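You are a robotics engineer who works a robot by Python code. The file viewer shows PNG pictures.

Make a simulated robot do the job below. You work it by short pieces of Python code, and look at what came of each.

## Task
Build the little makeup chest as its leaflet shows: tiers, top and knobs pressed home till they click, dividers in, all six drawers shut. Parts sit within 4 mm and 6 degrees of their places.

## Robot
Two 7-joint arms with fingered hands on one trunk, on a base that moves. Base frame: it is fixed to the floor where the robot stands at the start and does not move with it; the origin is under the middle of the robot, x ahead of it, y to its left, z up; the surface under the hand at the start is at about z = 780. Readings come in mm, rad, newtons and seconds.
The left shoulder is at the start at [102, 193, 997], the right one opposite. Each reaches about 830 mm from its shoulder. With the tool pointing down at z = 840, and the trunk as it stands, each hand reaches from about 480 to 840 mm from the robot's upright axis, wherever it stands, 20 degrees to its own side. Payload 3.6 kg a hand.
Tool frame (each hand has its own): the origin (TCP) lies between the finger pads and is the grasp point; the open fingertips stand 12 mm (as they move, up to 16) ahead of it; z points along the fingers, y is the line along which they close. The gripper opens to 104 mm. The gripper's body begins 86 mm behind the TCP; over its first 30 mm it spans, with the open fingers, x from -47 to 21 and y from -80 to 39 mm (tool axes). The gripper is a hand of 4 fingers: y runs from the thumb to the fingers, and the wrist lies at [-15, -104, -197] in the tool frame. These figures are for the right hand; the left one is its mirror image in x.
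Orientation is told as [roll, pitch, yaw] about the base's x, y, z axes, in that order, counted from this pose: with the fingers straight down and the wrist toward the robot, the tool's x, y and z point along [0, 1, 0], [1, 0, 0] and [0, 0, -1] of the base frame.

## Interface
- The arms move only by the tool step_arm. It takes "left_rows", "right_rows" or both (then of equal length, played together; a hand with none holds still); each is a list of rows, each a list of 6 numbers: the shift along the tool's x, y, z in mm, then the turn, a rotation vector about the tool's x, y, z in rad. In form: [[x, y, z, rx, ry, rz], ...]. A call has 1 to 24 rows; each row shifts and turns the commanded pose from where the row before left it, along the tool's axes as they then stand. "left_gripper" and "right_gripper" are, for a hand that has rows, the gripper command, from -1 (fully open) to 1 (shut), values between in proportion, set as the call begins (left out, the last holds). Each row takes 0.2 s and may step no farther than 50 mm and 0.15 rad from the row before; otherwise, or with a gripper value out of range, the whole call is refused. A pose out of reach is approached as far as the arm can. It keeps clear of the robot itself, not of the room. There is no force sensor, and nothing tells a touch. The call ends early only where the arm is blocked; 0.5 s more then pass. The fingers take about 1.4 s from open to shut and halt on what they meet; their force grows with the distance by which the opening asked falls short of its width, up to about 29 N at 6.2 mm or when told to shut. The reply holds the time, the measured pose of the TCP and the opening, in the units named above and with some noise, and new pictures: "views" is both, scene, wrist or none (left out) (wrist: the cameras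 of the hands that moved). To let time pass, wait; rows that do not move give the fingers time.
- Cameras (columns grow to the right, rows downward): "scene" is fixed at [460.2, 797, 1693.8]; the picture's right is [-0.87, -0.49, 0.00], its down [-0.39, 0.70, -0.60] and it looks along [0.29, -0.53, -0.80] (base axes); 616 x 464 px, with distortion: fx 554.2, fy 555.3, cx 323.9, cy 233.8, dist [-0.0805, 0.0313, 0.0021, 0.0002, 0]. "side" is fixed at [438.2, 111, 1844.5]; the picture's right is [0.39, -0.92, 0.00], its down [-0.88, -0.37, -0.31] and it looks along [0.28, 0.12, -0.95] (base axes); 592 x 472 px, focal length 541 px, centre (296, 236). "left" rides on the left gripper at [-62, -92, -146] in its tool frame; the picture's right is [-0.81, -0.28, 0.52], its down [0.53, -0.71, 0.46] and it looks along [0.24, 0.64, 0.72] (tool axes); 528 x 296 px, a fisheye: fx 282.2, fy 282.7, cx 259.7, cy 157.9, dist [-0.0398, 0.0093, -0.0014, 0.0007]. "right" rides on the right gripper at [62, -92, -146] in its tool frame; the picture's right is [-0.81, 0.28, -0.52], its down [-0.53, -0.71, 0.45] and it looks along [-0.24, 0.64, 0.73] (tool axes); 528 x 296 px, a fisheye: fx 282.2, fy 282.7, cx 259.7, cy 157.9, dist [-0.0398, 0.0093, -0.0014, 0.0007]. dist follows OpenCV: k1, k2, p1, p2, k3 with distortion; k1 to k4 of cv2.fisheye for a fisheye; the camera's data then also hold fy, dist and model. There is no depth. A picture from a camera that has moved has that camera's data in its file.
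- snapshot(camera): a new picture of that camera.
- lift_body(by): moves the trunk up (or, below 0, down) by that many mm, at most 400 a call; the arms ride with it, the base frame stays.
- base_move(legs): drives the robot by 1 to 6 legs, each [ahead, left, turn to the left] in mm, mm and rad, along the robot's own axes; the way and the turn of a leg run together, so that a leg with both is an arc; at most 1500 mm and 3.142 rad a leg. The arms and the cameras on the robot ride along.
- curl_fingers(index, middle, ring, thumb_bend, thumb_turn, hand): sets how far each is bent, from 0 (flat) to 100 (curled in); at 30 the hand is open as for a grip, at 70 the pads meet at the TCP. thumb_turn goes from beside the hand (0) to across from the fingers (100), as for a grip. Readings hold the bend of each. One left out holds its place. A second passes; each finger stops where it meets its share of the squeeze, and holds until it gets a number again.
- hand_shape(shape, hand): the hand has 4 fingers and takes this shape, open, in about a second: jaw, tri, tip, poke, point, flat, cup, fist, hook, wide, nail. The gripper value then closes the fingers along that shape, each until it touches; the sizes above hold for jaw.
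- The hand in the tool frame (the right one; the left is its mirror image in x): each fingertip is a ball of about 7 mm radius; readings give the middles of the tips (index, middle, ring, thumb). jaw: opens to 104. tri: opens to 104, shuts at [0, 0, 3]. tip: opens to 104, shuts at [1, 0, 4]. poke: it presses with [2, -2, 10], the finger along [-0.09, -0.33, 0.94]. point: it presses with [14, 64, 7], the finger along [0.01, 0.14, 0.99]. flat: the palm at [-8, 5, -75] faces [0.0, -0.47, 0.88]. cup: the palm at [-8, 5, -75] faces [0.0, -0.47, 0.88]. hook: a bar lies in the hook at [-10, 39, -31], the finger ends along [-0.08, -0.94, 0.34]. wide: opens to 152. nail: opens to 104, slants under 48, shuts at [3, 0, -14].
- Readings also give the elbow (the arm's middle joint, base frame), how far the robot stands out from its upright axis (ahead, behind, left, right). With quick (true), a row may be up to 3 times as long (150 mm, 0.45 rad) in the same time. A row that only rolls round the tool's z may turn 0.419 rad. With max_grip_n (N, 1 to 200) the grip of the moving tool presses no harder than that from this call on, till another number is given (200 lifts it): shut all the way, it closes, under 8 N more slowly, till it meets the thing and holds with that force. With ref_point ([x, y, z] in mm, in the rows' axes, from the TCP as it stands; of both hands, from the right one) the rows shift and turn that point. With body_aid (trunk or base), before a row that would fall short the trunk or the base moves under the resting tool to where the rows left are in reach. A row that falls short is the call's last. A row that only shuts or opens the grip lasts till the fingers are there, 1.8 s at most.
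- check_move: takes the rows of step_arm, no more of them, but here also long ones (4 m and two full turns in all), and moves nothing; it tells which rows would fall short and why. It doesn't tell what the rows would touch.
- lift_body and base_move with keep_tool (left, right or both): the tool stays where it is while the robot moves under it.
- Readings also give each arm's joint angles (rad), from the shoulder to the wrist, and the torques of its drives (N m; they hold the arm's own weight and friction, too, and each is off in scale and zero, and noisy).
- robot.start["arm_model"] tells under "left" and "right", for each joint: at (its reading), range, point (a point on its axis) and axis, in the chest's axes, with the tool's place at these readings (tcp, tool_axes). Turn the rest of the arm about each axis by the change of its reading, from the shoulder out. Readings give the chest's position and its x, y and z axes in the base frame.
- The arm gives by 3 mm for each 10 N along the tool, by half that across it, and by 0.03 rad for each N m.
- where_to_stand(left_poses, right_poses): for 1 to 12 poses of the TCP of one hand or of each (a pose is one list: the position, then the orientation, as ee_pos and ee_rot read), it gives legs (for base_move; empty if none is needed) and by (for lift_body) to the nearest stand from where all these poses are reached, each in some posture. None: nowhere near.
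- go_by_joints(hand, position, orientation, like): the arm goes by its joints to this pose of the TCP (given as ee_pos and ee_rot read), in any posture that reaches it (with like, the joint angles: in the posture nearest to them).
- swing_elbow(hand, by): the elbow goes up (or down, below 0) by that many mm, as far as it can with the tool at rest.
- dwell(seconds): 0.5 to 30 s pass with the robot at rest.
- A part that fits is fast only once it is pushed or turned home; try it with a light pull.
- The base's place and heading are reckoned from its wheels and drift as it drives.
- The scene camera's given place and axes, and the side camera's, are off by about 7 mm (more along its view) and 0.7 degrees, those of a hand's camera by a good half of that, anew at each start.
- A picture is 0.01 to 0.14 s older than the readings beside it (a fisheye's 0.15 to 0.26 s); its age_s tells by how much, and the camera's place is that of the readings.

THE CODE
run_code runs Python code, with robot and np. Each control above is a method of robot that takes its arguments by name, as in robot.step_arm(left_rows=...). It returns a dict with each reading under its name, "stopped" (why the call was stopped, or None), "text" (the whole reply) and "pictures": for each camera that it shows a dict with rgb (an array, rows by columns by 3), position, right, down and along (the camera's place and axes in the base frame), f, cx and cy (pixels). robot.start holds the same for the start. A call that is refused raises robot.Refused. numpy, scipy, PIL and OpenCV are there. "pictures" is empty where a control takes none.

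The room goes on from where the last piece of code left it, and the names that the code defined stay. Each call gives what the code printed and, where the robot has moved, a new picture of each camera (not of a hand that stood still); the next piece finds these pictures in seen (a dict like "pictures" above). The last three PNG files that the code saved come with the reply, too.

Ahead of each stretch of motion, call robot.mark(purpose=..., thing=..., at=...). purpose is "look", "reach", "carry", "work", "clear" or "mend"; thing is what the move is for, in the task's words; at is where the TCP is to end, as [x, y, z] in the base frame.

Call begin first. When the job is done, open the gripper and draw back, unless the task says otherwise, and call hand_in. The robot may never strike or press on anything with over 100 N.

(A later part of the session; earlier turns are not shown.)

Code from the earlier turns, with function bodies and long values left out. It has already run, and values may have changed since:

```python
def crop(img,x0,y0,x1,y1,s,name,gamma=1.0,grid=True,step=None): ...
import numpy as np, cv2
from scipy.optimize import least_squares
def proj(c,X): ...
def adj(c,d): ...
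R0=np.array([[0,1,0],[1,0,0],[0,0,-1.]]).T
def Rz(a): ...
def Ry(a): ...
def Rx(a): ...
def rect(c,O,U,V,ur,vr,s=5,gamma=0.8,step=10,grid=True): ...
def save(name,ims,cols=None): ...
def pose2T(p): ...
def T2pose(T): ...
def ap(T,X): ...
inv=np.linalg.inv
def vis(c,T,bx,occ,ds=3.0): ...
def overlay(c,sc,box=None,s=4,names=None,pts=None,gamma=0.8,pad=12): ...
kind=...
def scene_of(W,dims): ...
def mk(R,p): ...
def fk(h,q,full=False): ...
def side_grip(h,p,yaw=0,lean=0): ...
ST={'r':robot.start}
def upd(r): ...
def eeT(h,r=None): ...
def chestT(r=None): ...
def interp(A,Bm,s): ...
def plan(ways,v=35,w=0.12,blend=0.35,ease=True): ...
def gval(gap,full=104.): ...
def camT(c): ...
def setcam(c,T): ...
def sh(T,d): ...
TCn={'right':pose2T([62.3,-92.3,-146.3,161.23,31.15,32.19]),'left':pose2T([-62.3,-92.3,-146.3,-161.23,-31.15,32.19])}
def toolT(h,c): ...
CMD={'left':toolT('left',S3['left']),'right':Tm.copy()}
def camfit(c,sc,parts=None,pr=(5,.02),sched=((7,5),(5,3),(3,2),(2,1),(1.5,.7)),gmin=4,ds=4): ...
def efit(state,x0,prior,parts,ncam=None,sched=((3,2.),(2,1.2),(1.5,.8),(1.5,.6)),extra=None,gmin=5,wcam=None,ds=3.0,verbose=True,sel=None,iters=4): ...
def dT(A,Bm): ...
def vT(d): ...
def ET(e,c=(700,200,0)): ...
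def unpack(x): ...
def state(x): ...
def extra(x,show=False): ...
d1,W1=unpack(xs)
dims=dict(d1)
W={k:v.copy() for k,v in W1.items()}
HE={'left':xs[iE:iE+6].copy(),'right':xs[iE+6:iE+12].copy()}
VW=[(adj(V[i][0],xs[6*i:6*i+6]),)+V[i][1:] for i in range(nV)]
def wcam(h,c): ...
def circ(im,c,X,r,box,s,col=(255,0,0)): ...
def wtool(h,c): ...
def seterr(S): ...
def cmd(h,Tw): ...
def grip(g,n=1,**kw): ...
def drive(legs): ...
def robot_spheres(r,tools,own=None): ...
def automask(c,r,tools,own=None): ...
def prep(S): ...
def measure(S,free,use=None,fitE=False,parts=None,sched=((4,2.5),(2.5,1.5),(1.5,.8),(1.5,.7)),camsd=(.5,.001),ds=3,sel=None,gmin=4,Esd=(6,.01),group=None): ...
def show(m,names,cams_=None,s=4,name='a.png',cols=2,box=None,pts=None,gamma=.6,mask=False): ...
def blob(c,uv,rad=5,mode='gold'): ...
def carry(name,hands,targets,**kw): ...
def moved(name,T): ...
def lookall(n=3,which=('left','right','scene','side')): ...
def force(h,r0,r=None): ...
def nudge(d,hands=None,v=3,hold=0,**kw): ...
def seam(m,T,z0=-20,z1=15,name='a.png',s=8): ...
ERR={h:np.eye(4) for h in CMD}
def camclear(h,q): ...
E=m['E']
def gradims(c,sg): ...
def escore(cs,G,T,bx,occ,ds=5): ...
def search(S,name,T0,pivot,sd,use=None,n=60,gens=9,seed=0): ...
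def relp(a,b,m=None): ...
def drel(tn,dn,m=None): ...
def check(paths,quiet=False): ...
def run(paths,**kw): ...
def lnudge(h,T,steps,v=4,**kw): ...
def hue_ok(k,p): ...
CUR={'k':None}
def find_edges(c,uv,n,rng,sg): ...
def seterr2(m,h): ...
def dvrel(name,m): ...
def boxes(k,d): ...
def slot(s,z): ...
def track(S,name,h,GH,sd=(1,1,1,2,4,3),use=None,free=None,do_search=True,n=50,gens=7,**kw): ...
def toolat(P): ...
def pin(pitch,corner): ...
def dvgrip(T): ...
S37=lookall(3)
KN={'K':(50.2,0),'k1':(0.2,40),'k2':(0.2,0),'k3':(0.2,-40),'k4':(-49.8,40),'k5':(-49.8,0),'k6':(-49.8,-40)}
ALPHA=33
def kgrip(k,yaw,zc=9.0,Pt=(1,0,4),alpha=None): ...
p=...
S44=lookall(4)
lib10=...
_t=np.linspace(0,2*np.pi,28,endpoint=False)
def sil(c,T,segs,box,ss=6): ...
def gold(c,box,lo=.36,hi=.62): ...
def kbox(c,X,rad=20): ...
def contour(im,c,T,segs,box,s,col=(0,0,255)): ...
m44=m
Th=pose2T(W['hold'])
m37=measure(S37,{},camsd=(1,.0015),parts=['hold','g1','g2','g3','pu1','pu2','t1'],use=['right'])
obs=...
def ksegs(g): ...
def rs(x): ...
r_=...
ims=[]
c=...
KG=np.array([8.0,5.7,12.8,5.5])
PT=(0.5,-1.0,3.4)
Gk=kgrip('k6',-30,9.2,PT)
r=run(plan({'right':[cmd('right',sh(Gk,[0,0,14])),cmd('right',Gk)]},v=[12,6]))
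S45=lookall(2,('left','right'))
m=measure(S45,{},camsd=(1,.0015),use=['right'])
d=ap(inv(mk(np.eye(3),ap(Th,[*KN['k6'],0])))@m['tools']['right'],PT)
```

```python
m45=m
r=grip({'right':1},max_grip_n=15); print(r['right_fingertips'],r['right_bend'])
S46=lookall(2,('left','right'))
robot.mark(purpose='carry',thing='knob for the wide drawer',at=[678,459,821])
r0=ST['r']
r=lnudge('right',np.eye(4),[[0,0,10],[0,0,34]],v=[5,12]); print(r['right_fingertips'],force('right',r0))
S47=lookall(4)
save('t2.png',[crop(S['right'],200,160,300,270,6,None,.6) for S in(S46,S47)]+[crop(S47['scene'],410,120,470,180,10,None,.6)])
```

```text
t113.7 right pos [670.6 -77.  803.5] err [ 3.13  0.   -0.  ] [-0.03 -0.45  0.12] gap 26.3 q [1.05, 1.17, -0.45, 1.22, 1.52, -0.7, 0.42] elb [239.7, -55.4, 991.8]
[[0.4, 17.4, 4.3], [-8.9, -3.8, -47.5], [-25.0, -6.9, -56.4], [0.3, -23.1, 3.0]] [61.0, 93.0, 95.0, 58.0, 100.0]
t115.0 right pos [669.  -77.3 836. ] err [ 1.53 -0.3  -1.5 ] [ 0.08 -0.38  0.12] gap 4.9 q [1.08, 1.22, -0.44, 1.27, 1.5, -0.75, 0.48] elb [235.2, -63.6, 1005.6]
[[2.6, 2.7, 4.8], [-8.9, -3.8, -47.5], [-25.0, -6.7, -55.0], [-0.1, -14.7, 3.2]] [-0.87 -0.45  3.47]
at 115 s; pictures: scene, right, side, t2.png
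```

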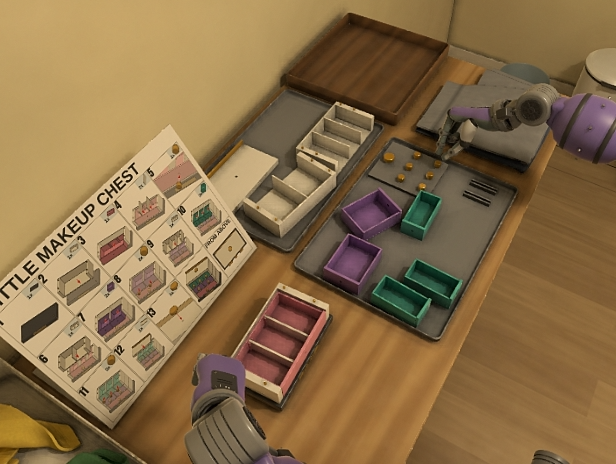

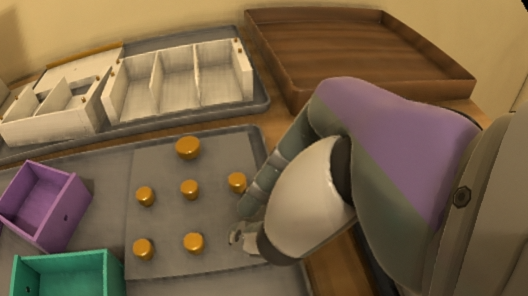

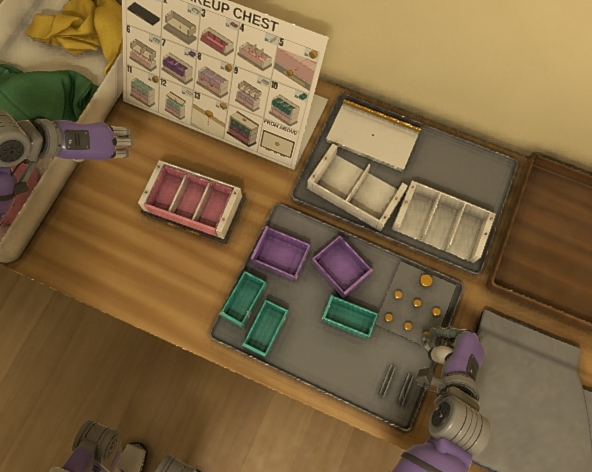

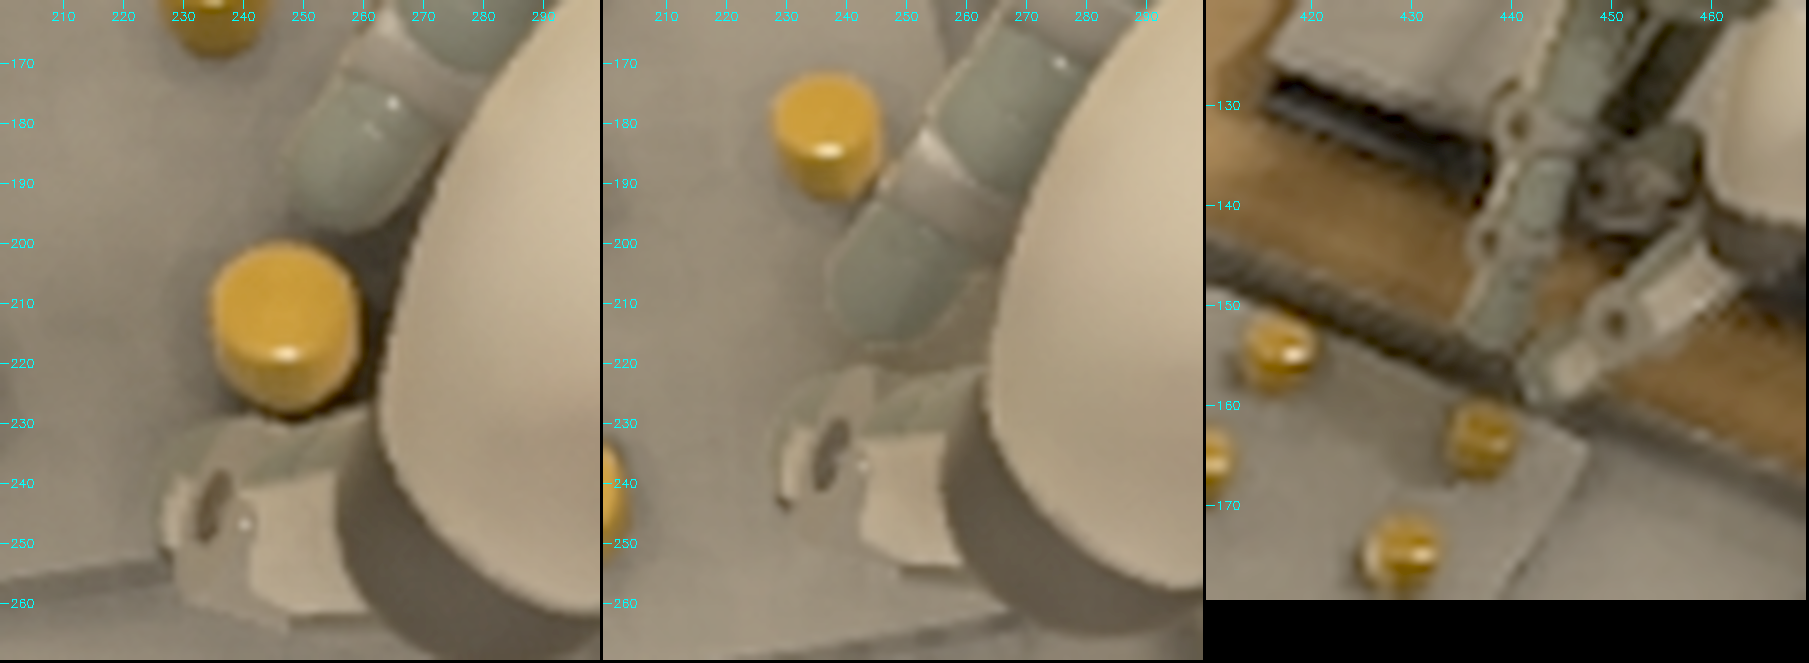

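```python
print(force('right',S44['r'],S45['r']),force('right',S44['r'],S46['r']),force('right',S44['r'],S47['r']))
for S in(S44,S45,S46,S47): print(S['r']['right_joint torques'])
print(S46['r']['text'])
C,tl=prep(S47); Tt=tl['right']
ims=[rect(C['scene'],ap(Tt,[0,0,0]),Tt[:3,1],-Tt[:3,2],(-70,60),(-25,90),6,.6)]
C,tl=prep(S44); Tt=tl['right']; ims.append(rect(C['scene'],ap(Tt,[0,0,0]),Tt[:3,1],-Tt[:3,2],(-70,60),(-25,90),6,.6))
save('t1.png',ims)
```

```text
[ 0.74  0.94 -2.57] [-0.52  0.9  -2.88] [-1.32  0.38  0.5 ]
[10.07, 14.38, 7.15, 2.85, 0.05, 0.84, 0.04]
[9.52, 12.74, 6.15, 2.63, 0.01, 0.51, 0.04]
[8.62, 13.2, 5.53, 2.31, 0.03, 0.31, -0.04]
[10.66, 13.74, 7.33, 2.01, 0.27, 0.67, -0.09]
t: 113.7
left_ee_pos: [745.2, 626.4, 907.4]
left_ee_rot: [0.442, -0.002, -1.13]
left_finger_gap: 36.2
left_shape: jaw
left_bend: [56.0, 57.0, 57.0, 57.0, 100.0]
left_fingertips: [[-5.8, 24.1, 3.7], [11.5, 24.2, 3.9], [28.0, 24.5, -0.3], [0.8, -26.6, 2.9]]
left_joint angles: [1.501, 0.515, -0.41, 1.436, 0.974, -1.401, -0.904]
left_joint torques: [14.5, 3.17, 4.36, 3.58, 0.21, 0.76, 0.01]
left_elbow: [389.5, 756.3, 953.0]
right_ee_pos: [670.6, -77.0, 803.5]
right_ee_rot: [0.576, -0.008, -0.524]
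right_finger_gap: 26.3
right_shape: tip
right_bend: [61.0, 93.0, 95.0, 58.0, 100.0]
right_fingertips: [[0.4, 17.4, 4.3], [-8.9, -3.8, -47.5], [-25.0, -6.9, -56.4], [0.3, -23.1, 3.0]]
right_joint angles: [1.051, 1.168, -0.452, 1.215, 1.515, -0.698, 0.415]
right_joint torques: [8.62, 13.2, 5.53, 2.31, 0.03, 0.31, -0.04]
right_elbow: [239.7, -55.4, 991.8]
right joints allow a turn about the tool's z of: [1.571, -0.873]
trunk travel left (down, up): [-327.0, 209.0]
robot x, y, heading: [72.2, 418.7, 0.006]
stands out: [722.0, 279.0, 409.0, 614.0]
chest position: [136.8, 418.5, 1108.0]
chest axes: [[0.8404, 0.0026, -0.542], [-0.0032, 1.0, -0.0001], [0.542, 0.0018, 0.8404]]
at 115 s; pictures: t1.png
```

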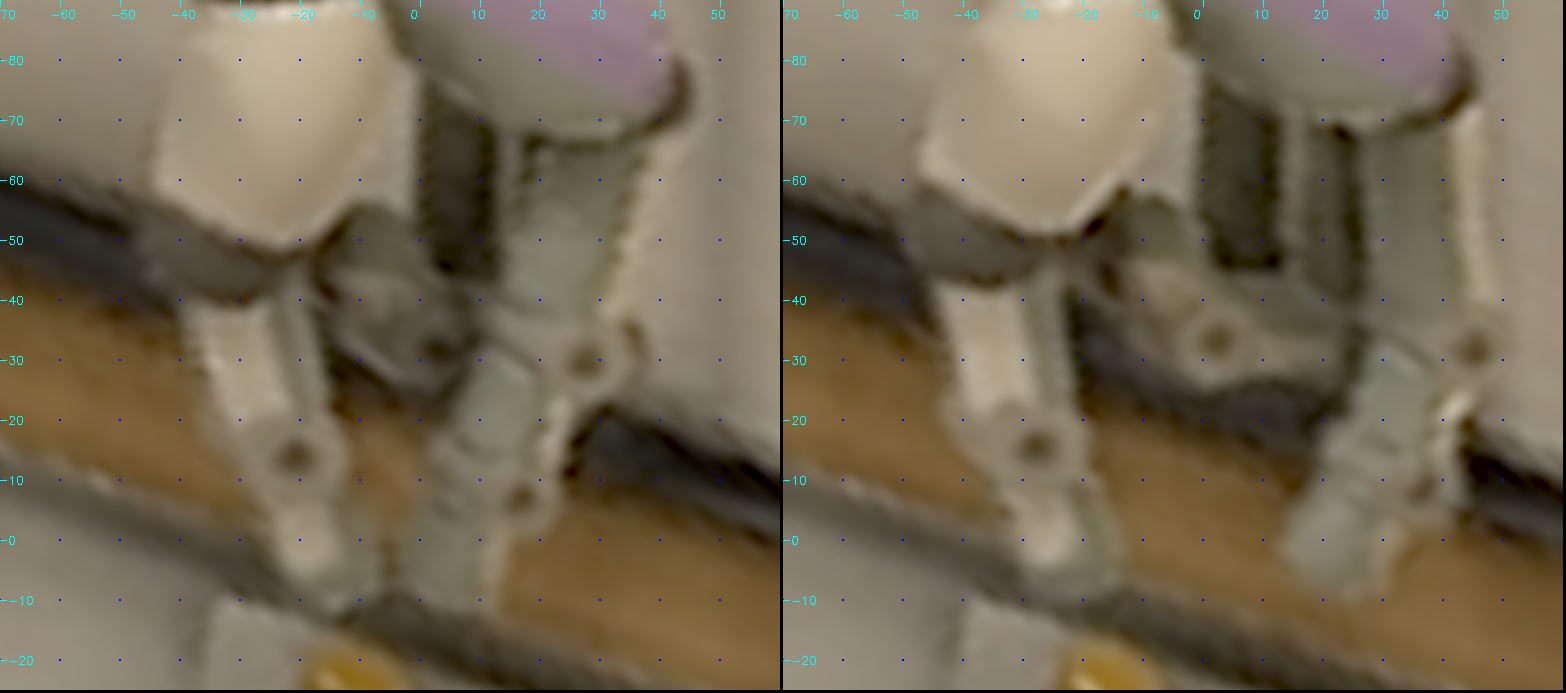

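```python
robot.mark(purpose='mend',thing='knob for the wide drawer',at=Gk[:3,3].round().tolist())
m=measure(S47,{'hold':[1,1,.3,.5,0,0]},camsd=(1,.0015)); W['hold']=m['W']['hold']; Th=pose2T(W['hold'])
r=grip({'right':gval(28)},max_grip_n=200); print(r['right_fingertips'])
ERR['right']=interp(ERR['right'],inv(E@CMD['right'])@m['tools']['right'],.5)
def kgrip(k,yaw,zc=9.0,Pt=(1,0,4),alpha=None,pit=0):
    a=ALPHA if alpha is None else alpha
    R=Rz(np.radians(yaw))@Ry(np.radians(pit))@Rx(np.radians(a))@R0
    return mk(R,ap(pose2T(W['hold']),[*KN[k],zc])-R@np.array(Pt,float))
Gk=kgrip('k6',-30,11.4,PT,pit=2)
r=run(plan({'right':[cmd('right',sh(Gk,[0,0,8]))]},v=9)); r0=ST['r']
r=run(plan({'right':[cmd('right',Gk)]},v=4)); print(force('right',r0),r['right_fingertips'],r0['right_joint torques'],r['right_joint torques'])
S48=lookall(2,('left','right'))
m=measure(S48,{},camsd=(1,.0015),use=['right']); Tk=mk(np.eye(3),ap(Th,[*KN['k6'],0])); print('pinch rel knob',ap(inv(Tk)@m['tools']['right'],[PT]+r['right_fingertips']))
```

```text
n 12440 med 0.16
hold [719.57 -38.21 792.12  -2.    -0.    -0.  ] d [-0.08  0.05  0.1   0.06 -0.    0.  ] sd [0.14 0.13 0.18 0.13 0.   0.  ]
cams {'left': [0.82, -0.72, 2.07, 0.04, -0.06, -0.01], 'right': [-0.4, 0.32, 1.85, -0.06, 0.11, -0.02], 'scene': [0.27, 0.09, 0.12, 0.01, -0.01, -0.03], 'side': [0.0, -0.06, 0.07, -0.0, 0.0, -0.02]} E [ 0. -0. -0.]
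t115.9 right pos [669.1 -77.3 835.7] err [ 1.63 -0.3  -1.8 ] [-0.07 -0.3   0.12] gap 28.3 q [1.08, 1.22, -0.44, 1.27, 1.5, -0.75, 0.47] elb [235.2, -63.6, 1005.6]
[[0.3, 21.4, 4.7], [-8.9, -3.8, -47.5], [-25.0, -6.7, -55.0], [0.5, -22.1, 3.5]]
t117.1 right pos [670.9 -75.2 813.4] err [ 3.2   1.52 -1.54] [ 0.28 -0.34  0.05] gap 28.3 q [1.1, 1.16, -0.45, 1.2, 1.51, -0.78, 0.43] elb [246.7, -55.5, 994.6]
t117.8 right pos [668.7 -74.4 805.4] err [ 1.    2.32 -1.54] [ 0.29 -0.21  0.1 ] gap 28.3 q [1.08, 1.15, -0.45, 1.19, 1.51, -0.76, 0.42] elb [246.7, -54.5, 991.8]
[-0.03 -0.83 -0.08] [[0.3, 21.4, 4.7], [-8.9, -3.8, -47.5], [-25.0, -6.7, -55.0], [0.5, -22.1, 3.5]] [10.86, 12.9, 7.1, 2.61, 0.25, 0.62, 0.04] [9.71, 13.98, 7.09, 2.77, 0.14, 0.74, -0.06]
n 1738 med 0.208
cams {'right': [-0.72, -2.38, -0.29, -0.1, 0.1, 0.01]} E [0. 0. 0.]
pinch rel knob [[  0.44   1.01  13.17]
 [ 20.04  -9.73  11.15]
 [-18.7  -29.19  50.71]
 [-30.1  -42.9   48.28]
 [-17.77  11.63  13.87]]
at 118 s; pictures: scene, right, side
```

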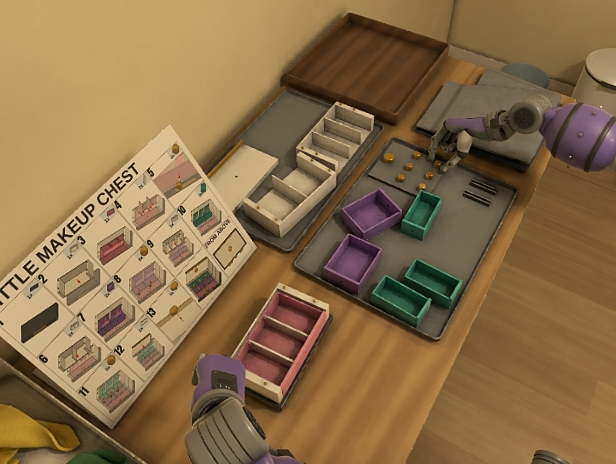

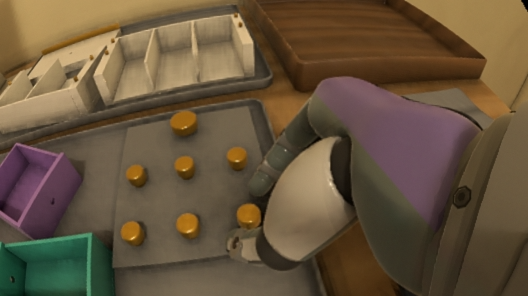

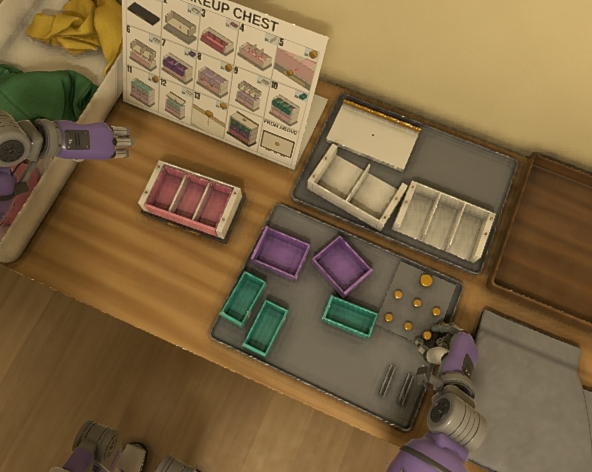

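```python
KGB=np.array([12.0,5.7,12.8,5.5])
def knobcam(S,h,ks,m=None,verbose=True):
    m=m or measure(S,{},camsd=(1,.0015),use=[h]); c=m['cams'][h]; Th=pose2T(W['hold']); items=[]
    for k in ks:
        b=kbox(c,ap(Th,[*KN[k],6]),20 if k=='K' else 15)
        if b[2]-b[0]<10 or b[3]-b[1]<10: continue
        w=np.ones((b[3]-b[1],b[2]-b[0])); w[c['mask'][b[1]:b[3],b[0]:b[2]]]=0
        items.append((k,b,gold(c,b),w))
    base=scene_of(W,dims); Em=[]
    for nm in W:
        bi,co,uv,n,Xl=vis(c,*base[nm],list(base.values()),4)
        if len(uv)==0: continue
        CUR['k']=kind[nm]; d,g=find_edges(c,uv,n,1.5,.7); kk=g>6
        if kk.any(): Em.append((ap(base[nm][0],Xl[kk]),uv[kk]+d[kk,None]*n[kk],n[kk]))
    Xe,ue,ne=[np.concatenate(a) for a in zip(*Em)]
    def rs(x):
        cc=adj(c,np.r_[x[:3],x[3:]/200]); o=[.5*((proj(cc,Xe)-ue)*ne).sum(1)]
        for k,b,g,w in items: o.append(1.5*((sil(cc,Th@mk(np.eye(3),[*KN[k],0]),ksegs(KGB if k=='K' else KG),b)-g)*w).ravel())
        o.append(x*np.array([1,1,1,2,2,2])); return np.concatenate(o)
    r_=least_squares(rs,np.zeros(6),jac=lambda x:np.array([(rs(x+e*.2)-rs(x-e*.2))/.4 for e in np.eye(6)]).T,loss='soft_l1',f_scale=.3,max_nfev=8)
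    cc=adj(c,np.r_[r_.x[:3],r_.x[3:]/200]); 
    if verbose: print('knobcam',r_.x)
    return camT(cc)@inv(vT(HE[h]))@inv(TCn[h])
for S in(S44,S45,S46,S47,S48):
    Tt=knobcam(S,'right',['k1','k2','k3','k4','k5']+(['k6'] if S in(S45,S46,S48) else []) if False else ['k1','k2','k3','k4','k5']+(['k6'] if any(S is q for q in(S45,S46,S48)) else []))
    print('  pinch',ap(inv(Tk)@Tt,PT),'ee',ap(inv(Tk)@E@eeT('right',S['r']),PT),'fk',ap(inv(Tk)@E@chestT(S['r'])@fk('right',S['r']['right_joint angles']),PT),'cam',ap(inv(Tk)@wtool('right',S['right']),PT))
```

```text
n 1965 med 0.192
cams {'right': [0.37, -1.8, -0.95, -0.07, 0.02, 0.1]} E [ 0. -0. -0.]
knobcam [ 0.16 -0.17 -0.11 -0.08 -0.04 -0.04]
  pinch [ 3.11 -0.31 48.19] ee [ 2.52  0.79 47.52] fk [ 1.95 -0.59 47.62] cam [ 2.73  0.33 46.23]
n 1702 med 0.221
cams {'right': [-0.06, -0.73, 1.48, -0.16, 0.01, -0.03]} E [ 0. -0.  0.]
knobcam [ 0.21 -0.23  0.07 -0.14 -0.11 -0.07]
  pinch [ 0.52 -0.07  9.43] ee [-0.14 -0.04  8.7 ] fk [-0.52  0.1   9.48] cam [-0.64  0.33 10.25]
n 1692 med 0.222
cams {'right': [-0.3, -0.71, 1.94, -0.11, 0.04, -0.05]} E [ 0. -0.  0.]
knobcam [ 0.13 -0.14  0.07 -0.09 -0.08 -0.05]
  pinch [ 1.04 -0.12  9.07] ee [-0.14 -0.14  8.8 ] fk [-0.25 -0.1   9.77] cam [-0.55  0.18 10.21]
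n 1874 med 0.182
cams {'right': [-0.4, 0.32, 1.84, -0.06, 0.11, -0.02]} E [ 0.  0. -0.]
knobcam [ 0.02 -0.08 -0.15 -0.01  0.04 -0.06]
  pinch [-0.34 -0.75 41.12] ee [-1.75 -0.43 41.3 ] fk [-1.56 -0.47 42.21] cam [-1.14 -0.56 42.65]
n 1738 med 0.208
cams {'right': [-0.72, -2.38, -0.29, -0.1, 0.1, 0.01]} E [0. 0. 0.]
knobcam [-0.01 -0.18 -0.14 -0.07  0.07 -0.09]
  pinch [ 0.42  0.94 13.36] ee [-2.13  2.53 10.75] fk [-1.6   1.03 10.64] cam [-0.96  0.95 11.57]
at 118 s; pictures: none, as the robot has not moved
```

```python
def settle(s=.5): return upd(robot.dwell(seconds=s))
r=settle(); S49=lookall(2,('left','right')); print(S49['right']['age_s'])
def kreport(S,k,ks):
    Tk=mk(np.eye(3),ap(pose2T(W['hold']),[*KN[k],0])); Tt=knobcam(S,'right',ks)
    print('  pinch',ap(inv(Tk)@Tt,PT),'ee',ap(inv(Tk)@E@eeT('right',S['r']),PT),'fk',ap(inv(Tk)@E@chestT(S['r'])@fk('right',S['r']['right_joint angles']),PT),'cam',ap(inv(Tk)@wtool('right',S['right']),PT))
    print('  tips',ap(inv(Tk)@Tt,S['r']['right_fingertips'])[[0,3]].tolist()); return Tt
Tt=kreport(S49,'k6',['k1','k2','k3','k4','k5','k6'])
```

```text
0.167
n 1727 med 0.214
cams {'right': [-0.96, -0.62, 1.48, -0.12, 0.06, -0.0]} E [0. 0. 0.]
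knobcam [ 0.03 -0.09  0.07 -0.07 -0.03 -0.02]
  pinch [ 0.28  1.26 10.77] ee [-2.23  2.33 10.95] fk [-1.75  0.69 10.53] cam [-1.04  0.78 11.7 ]
  tips [[19.88216641592534, -9.467433074346276, 8.742340464906022], [-17.942815239401696, 11.875981153505457, 11.473536516548943]]
at 118 s; pictures: scene, side
```

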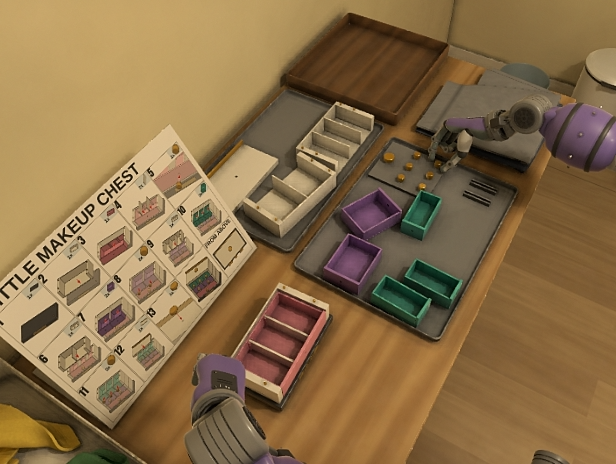

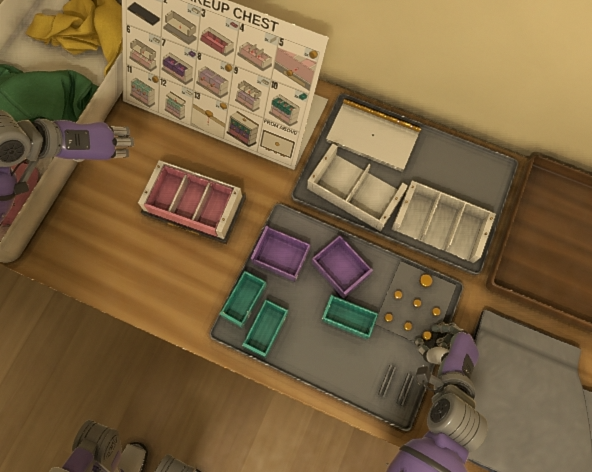

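```python
def close(h,n,first=None,rows=5,tries=3):
    T=CMD[h] if first is None else sh(CMD[h],first)
    r=run({h:[T]*rows},grip={h:1},max_grip_n=n,show=False); g=r[h+'_finger_gap']
    print('gap',g,r[h+'_fingertips']); return r
r=close('right',15,first=[-.4,-.8,0.2],rows=6)
S50=lookall(2,('left','right'))
save('t2.png',[crop(S['right'],200,160,300,270,6,None,.6) for S in(S49,S50)])
```

```text
gap 10.6 [[1.1, 9.6, 3.6], [-8.8, -1.6, -59.5], [-24.9, -3.9, -65.7], [3.3, -12.8, 3.7]]
at 121 s; pictures: scene, right, side, t2.png
```

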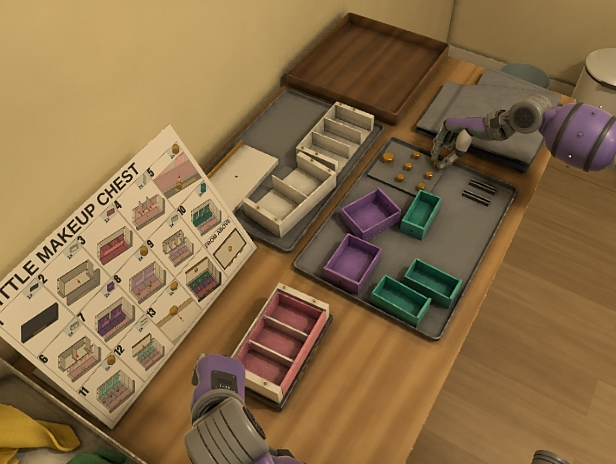

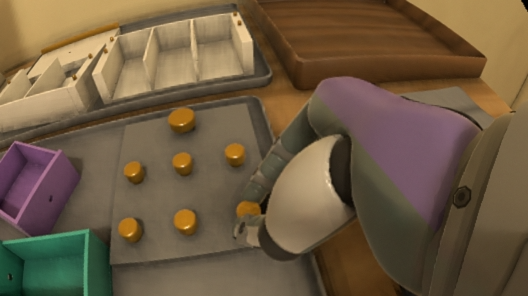

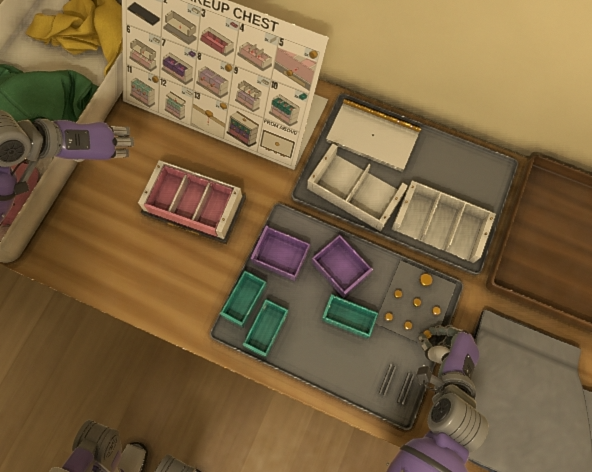

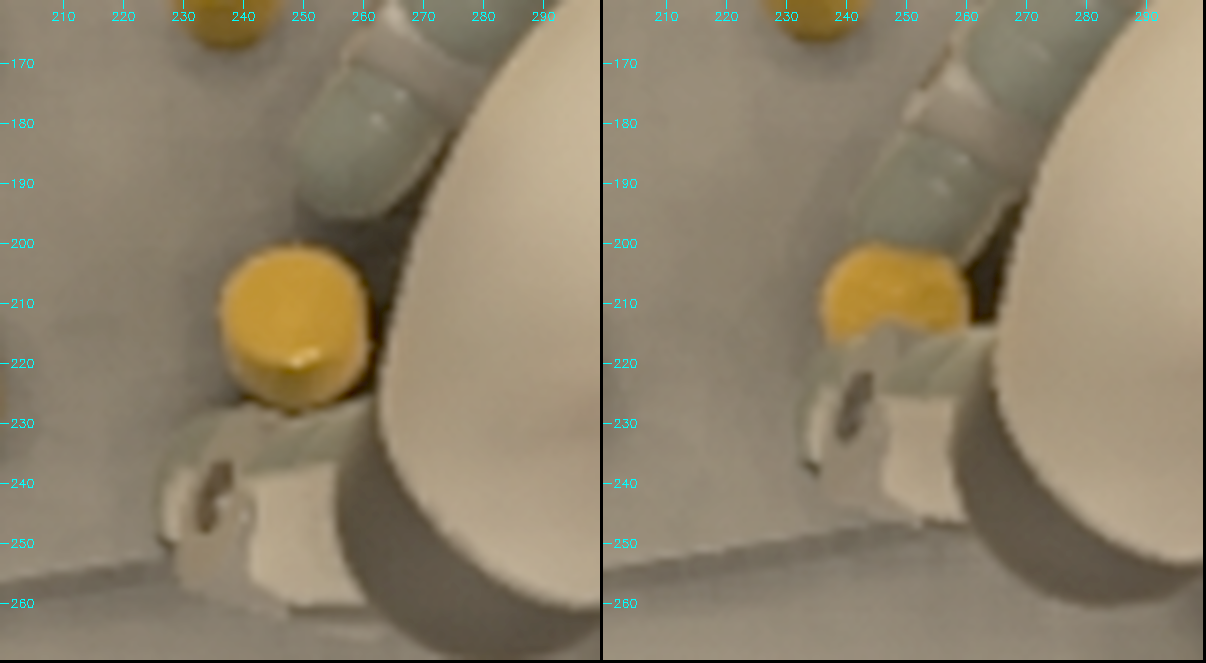

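```python
m=measure(S50,{'hold':[1,1,.3,.5,0,0]},camsd=(1,.0015),use=['right']); 
GK=inv(m['tools']['right'])@pose2T(m['W']['hold'])@mk(np.eye(3),[*KN['k6'],0]); print(GK)
robot.mark(purpose='carry',thing='knob for the wide drawer',at=[678,459,821])
r0=ST['r']
r=lnudge('right',np.eye(4),[[0,0,10],[0,0,40]],v=[4,12],hold=1); print(r['right_fingertips'],force('right',r0))
S51=lookall(4)
save('t1.png',[crop(S51['right'],200,160,300,270,6,None,.6),crop(S51['scene'],410,120,470,180,10,None,.6)])
```

```text
n 1733 med 0.231
hold [720.27 -37.51 792.05  -1.81  -0.    -0.  ] d [ 0.7   0.7  -0.07  0.19 -0.   -0.  ] sd [0.19 0.19 0.22 0.15 0.   0.  ]
cams {'right': [0.78, -0.23, 0.29, -0.0, 0.04, 0.08]} E [ 0. -0. -0.]
[[ 0.41  0.73  0.55 -4.58]
 [ 0.88 -0.48 -0.03  0.59]
 [ 0.24  0.5  -0.84 12.38]
 [ 0.    0.    0.    1.  ]]
t122.2 right pos [669.4 -76.4 845.5] err [ 2.1   1.12 -1.64] [ 0.26 -0.39 -0.01] gap 11.5 q [1.14, 1.21, -0.47, 1.24, 1.52, -0.82, 0.48] elb [242.2, -58.9, 1011.9]
[[0.6, 11.1, 3.3], [-8.8, -1.6, -59.5], [-24.9, -3.9, -65.7], [2.6, -13.3, 1.9]] [ 0.14 -1.15  0.15]
at 122 s; pictures: scene, right, side, t1.png
```

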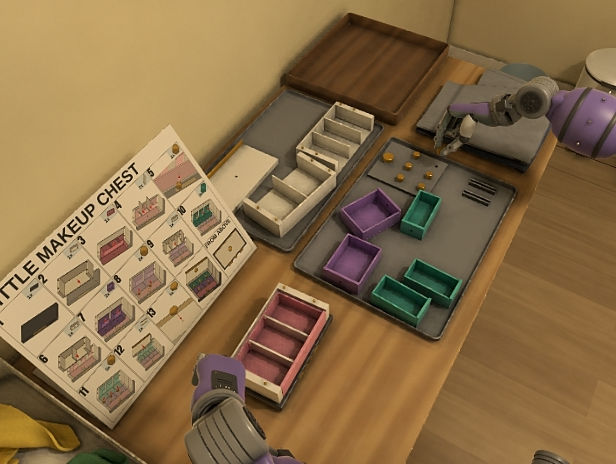

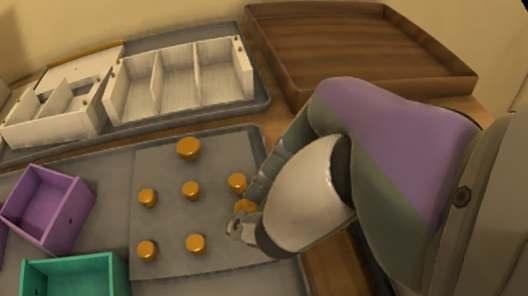

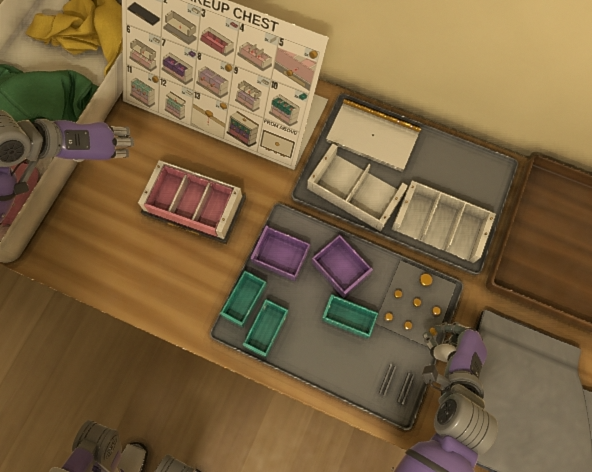

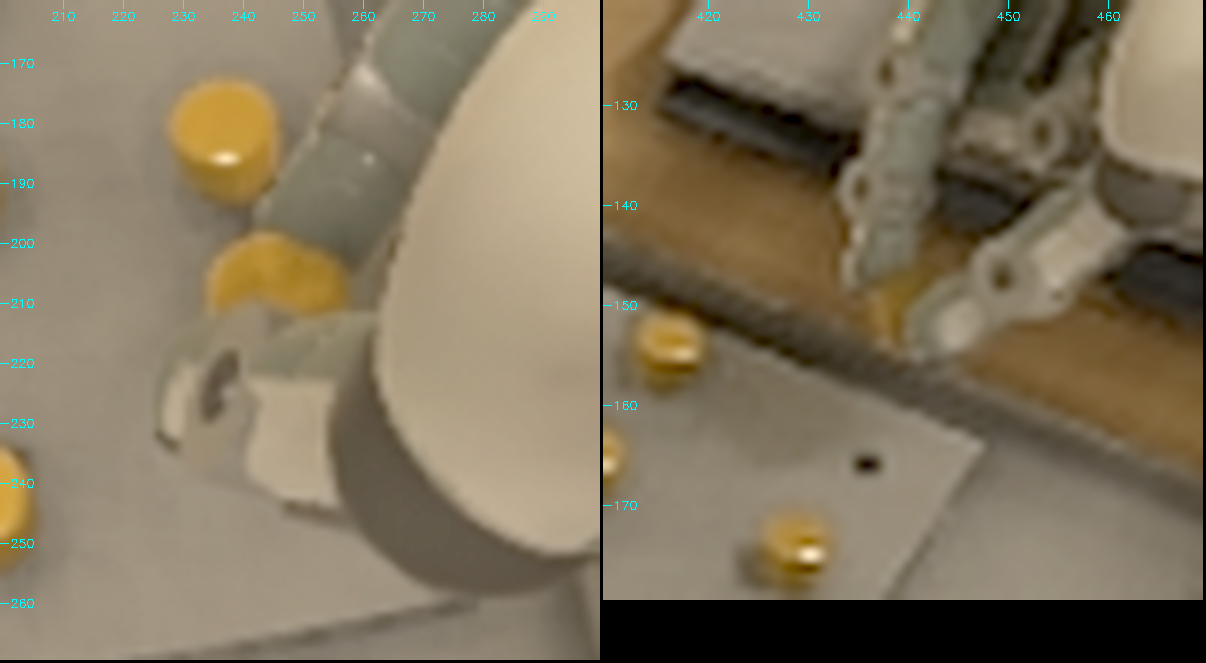

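```python
m=measure(S51,{'hold':[1,1,.3,.5,0,0]},camsd=(1,.0015),group={'hold':['pu1','pu2','g1','g2','g3']})
for k in['hold','pu1','pu2','g1','g2','g3']: W[k]=m['W'][k]
seterr2(m,'right'); ERR['left']=np.eye(4)
HZ=18.4
def holeT(dn,back=0):
    "knob frame at the hole: z out of the front, y = drawer's y"
    return pose2T(W[dn])@mk(np.array([[0,0,-1.],[0,1,0],[1,0,0]]),[-back,0,HZ])
def tool_for_knob(TK,GK,roll=0):
    "tool pose that puts the knob's axis on TK's z with the pinch axis along TK's y"
    ax=GK[:3,2]; yt=np.array([0,1.,0])-ax[1]*ax; yt/=np.linalg.norm(yt); Rk=np.c_[np.cross(yt,ax),yt,ax]
    return TK@mk(Rz(np.radians(roll)),[0,0,0])@inv(mk(Rk,GK[:3,3]))
Tin=tool_for_knob(holeT('pk',26),GK); print(Tin)
Tnow=E@CMD['right']@ERR['right']
w1=mk(interp(Tnow,Tin,.35)[:3,:3],[640,110,895]); w2=mk(interp(Tnow,Tin,.85)[:3,:3],[625,380,885]); w3=sh(Tin,[-12,-8,25])
L1=side_grip('left',[742,603,862],25,25)
p=plan({'right':[cmd('right',w) for w in(w1,w2,w3,Tin)],'left':[interp(CMD['left'],cmd('left',L1),s) for s in(.2,.8,1,1)]},v=[34,36,24,10],w=.12)
if check(p):
    r=run(p,max_grip_n=11,hold=1); print(r['right_fingertips'])
    S52=lookall(6)
    m=measure(S52,{'pk':[1,.5,.3,.3,.1,.1]},camsd=(1,.0015),group={'pk':['dv1','dv2']})
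    TK=m['tools']['right']@GK; ims=[]
    for k,c in m['cams'].items():
        b=kbox(c,ap(TK,[0,0,-5]),35); s=int(520/(b[2]-b[0])); ims.append(contour(crop(c,*b,s,None,.6,step=10),c,TK,ksegs(KG)+[(-6,1.5,0,2)],b,s))
    save('t2.png',ims,2)
```

```text
n 12565 med 0.161
hold [721.18 -37.92 792.29  -1.78  -0.    -0.  ] d [ 1.61  0.29  0.18  0.22 -0.    0.  ] sd [0.12 0.08 0.13 0.02 0.   0.  ]
cams {'left': [0.72, -0.7, 2.15, 0.02, -0.03, -0.01], 'right': [-0.06, 0.54, 3.86, -0.11, 0.06, 0.04], 'scene': [0.24, 0.01, 0.02, 0.0, -0.01, -0.04], 'side': [0.03, -0.04, 0.01, -0.0, 0.0, -0.02]} E [ 0. -0. -0.]
[[ -0.55  -0.01   0.84 648.8 ]
 [ -0.01   1.     0.01 457.47]
 [ -0.84   0.    -0.55 824.14]
 [  0.     0.     0.     1.  ]]
25 rows: every row is in reach
t128.4 right pos [646.1 454.4 824.3] err [ 0.95 -1.29 -1.45] [0.06 0.17 0.15] gap 12.0 q [1.43, 0.56, -1.22, 1.94, 0.32, -0.75, -0.45] elb [373.1, 84.6, 917.9]
t128.4 left pos [743.4 604.2 863.7] err [ 0.18 -0.99  1.7 ] [ 0.06 -0.39  0.14] gap 36.2 q [1.42, 0.48, -0.44, 1.45, 0.92, -1.32, -0.89] elb [379.8, 747.1, 928.9]
[[1.7, 10.7, 4.1], [-8.8, -1.6, -59.5], [-24.9, -3.9, -65.7], [1.4, -12.1, 2.0]]
n 10331 med 0.154
pk [687.67 459.66 802.97   2.62   0.16   0.04] d [ 0.04  0.25  0.19 -0.03  0.16  0.04] sd [0.1  0.12 0.12 0.08 0.07 0.08]
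cams {'left': [-0.22, -0.4, 2.03, 0.08, 0.08, 0.04], 'right': [0.54, -0.92, 0.52, 0.03, 0.03, 0.04], 'scene': [0.16, 0.02, -0.02, 0.0, -0.01, -0.04], 'side': [0.06, -0.04, -0.01, 0.0, -0.0, -0.02]} E [ 0.  0. -0.]
at 128 s; pictures: scene, right, left, side, t2.png
```

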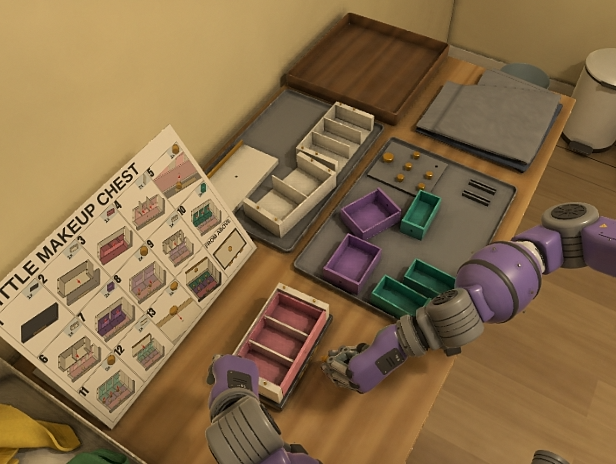

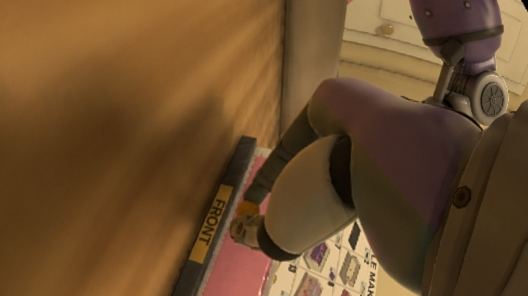

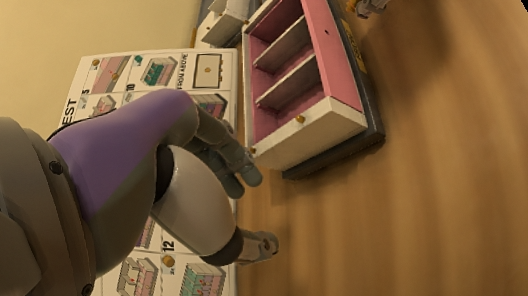

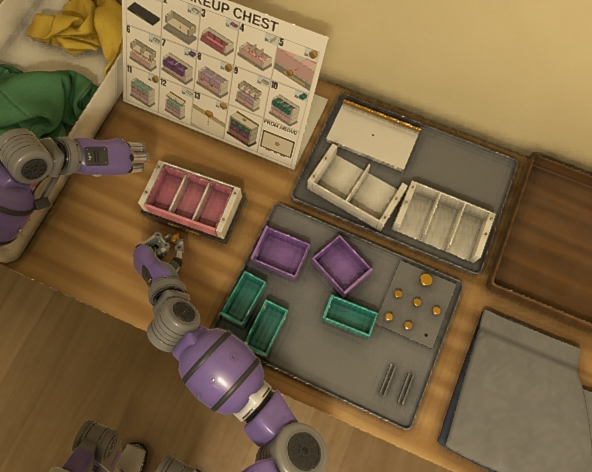

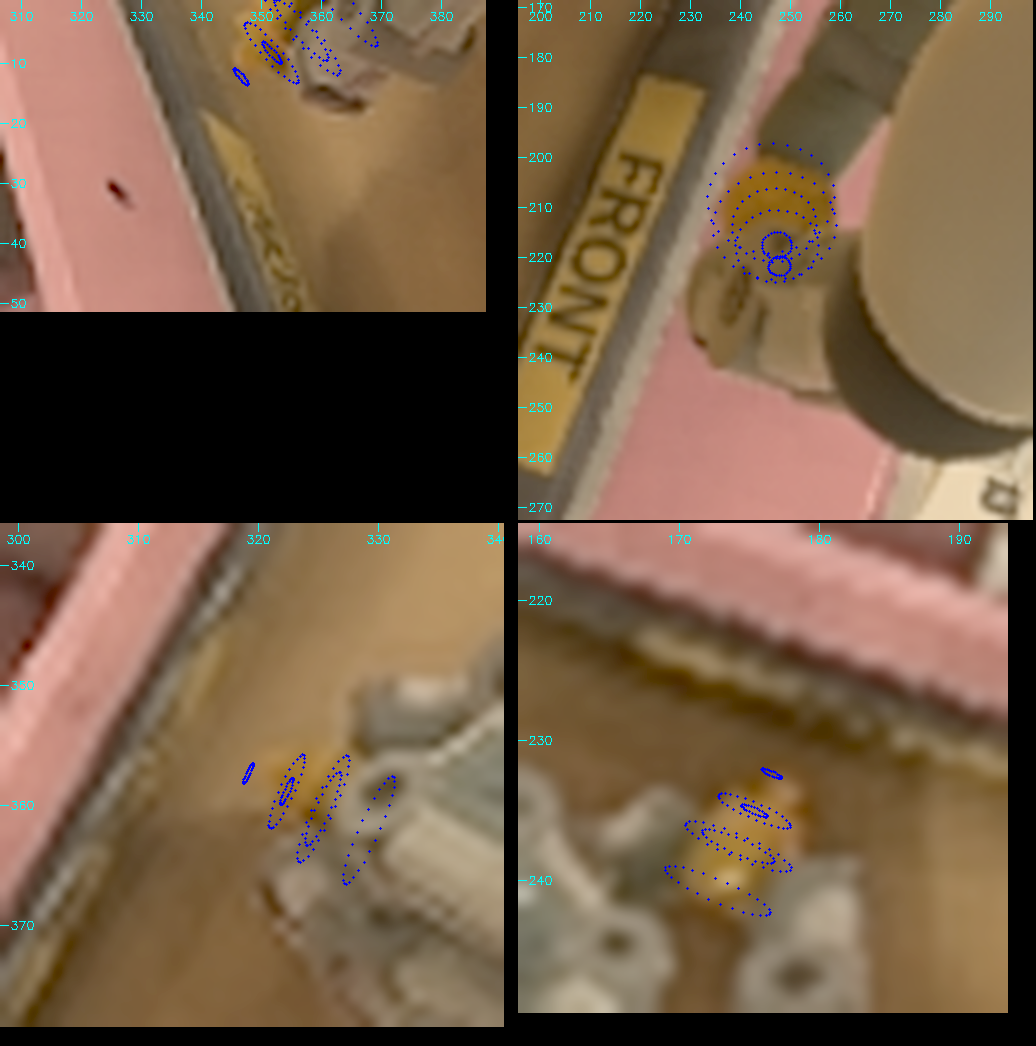

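```python
print(KG,KGB,GK,HZ,dims); 
for k in W: print(k,W[k])
S=lookall(8); m=measure(S,{'pk':[1,.3,.3,.3,.3,.3]},camsd=(1,.0015))
drel('t1','pk',m)
TK=m['tools']['right']@GK
print(T2pose(inv(holeT('pk'))@TK))
ims=[]
for k in ['side','scene','left','right']:
    c=m['cams'][k]; b=kbox(c,ap(TK,[0,0,-8]),30); s_=int(600/(b[2]-b[0]))
    im=crop(c,*b,s_,None,.7); im0=im.copy(); contour(im,c,TK,ksegs(KG)+[(-5.5,2,0,2)],b,s_); ims+=[im0,im]
save('t1.png',ims[:4],2); save('t2.png',ims[4:],2)
```

```text
[ 8.   5.7 12.8  5.5] [12.   5.7 12.8  5.5] [[ 0.41  0.73  0.55 -4.58]
 [ 0.88 -0.48 -0.03  0.59]
 [ 0.24  0.5  -0.84 12.38]
 [ 0.    0.    0.    1.  ]] 18.4 {'bD': np.float64(111.42951356268905), 'bW': np.float64(191.02395266947167), 'bH': 16.3, 'tH': np.float64(42.56340730488167), 'tW': np.float64(180.27140405136524), 'tD': np.float64(100.34703086652274), 'ts': np.float64(12.00487715844113), 'tf': 3.0, 'tb': np.float64(3.445712030272362), 'tp': np.float64(26.452551716421095), 'oH': np.float64(12.588134625707958), 'rT': np.float64(5.211338046599122), 'rH': np.float64(23.922353498745426), 'pkW': np.float64(154.07755245149173), 'pkF': np.float64(153.6069138418742), 'puW': np.float64(74.49286741704897), 'puF': np.float64(73.79137371525877), 'grW': np.float64(48.14657947994951), 'grF': np.float64(47.65863088681319), 'dL': np.float64(96.64866246381408), 'dH': np.float64(33.12988058924198), 'dHf': np.float64(37.04720847368489), 'dt': np.float64(3.1009531896995752), 'dtf': np.float64(5.14008702447647), 'dfl': np.float64(3.0), 'vL': np.float64(85.52262707969345), 'vT': 3.4, 'vH': np.float64(27.45507218599182), 'hD': np.float64(140.2601665493371), 'hW': np.float64(120.20016852830659), 'hH': np.float64(8.111261290550164), 'zt': np.float64(784.8791650323043), 'zt2': np.float64(785.0304913514594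), 'ry': 26.0, 'rg': 5.8, 'rw': 2.4, 'rd': 3.8, 'rh': 29.5}
base [738.92 460.71 799.38   2.9   -0.     0.  ]
t1 [738.92 460.73 799.38   2.64  -0.     0.  ]
t3 [900.17 -31.57 785.03  -1.1    0.     0.  ]
t2 [902.83 159.15 785.03 170.56   0.     0.  ]
top [1036.    170.15  785.03   -0.99    0.      0.  ]
pk [687.63 459.41 802.78   2.64  -0.     0.  ]
pu1 [709.15 297.16 785.09 -90.48  -0.     0.  ]
pu2 [710.85  82.34 785.08  63.91  -0.    -0.  ]
g1 [546.58 282.53 785.05  -5.03  -0.    -0.  ]
g2 [510.72 217.63 785.11  -2.83  -0.    -0.  ]
g3 [642.47 123.11 785.08 -89.08  -0.     0.  ]
dv1 [735.56 488.05 806.18   2.64  -0.     0.  ]
dv2 [737.99 435.41 806.18   2.64  -0.     0.  ]
hold [721.18 -37.92 792.29  -1.78  -0.    -0.  ]
n 10341 med 0.152
pk [687.62 459.29 802.99   2.56   0.44  -0.  ] d [-0.01 -0.12  0.21 -0.08  0.44 -0.  ] sd [0.11 0.14 0.15 0.08 0.11 0.13]
cams {'left': [-0.23, -0.46, 2.01, 0.08, 0.09, 0.02], 'right': [0.42, -0.7, 0.42, 0.04, -0.01, 0.03], 'scene': [0.2, -0.03, 0.09, 0.0, -0.01, -0.04], 'side': [0.05, -0.05, 0.07, -0.0, 0.0, -0.02]} E [ 0. -0. -0.]
rel [-51.31   0.93   3.61  -0.08   0.44  -0.  ] back bottom [45.28  0.8   2.87] back top [45.54  0.8  35.87]
[  0.34  -3.83  30.91 118.3    0.01  -0.18]
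at 128 s; pictures: t1.png, t2.png
```

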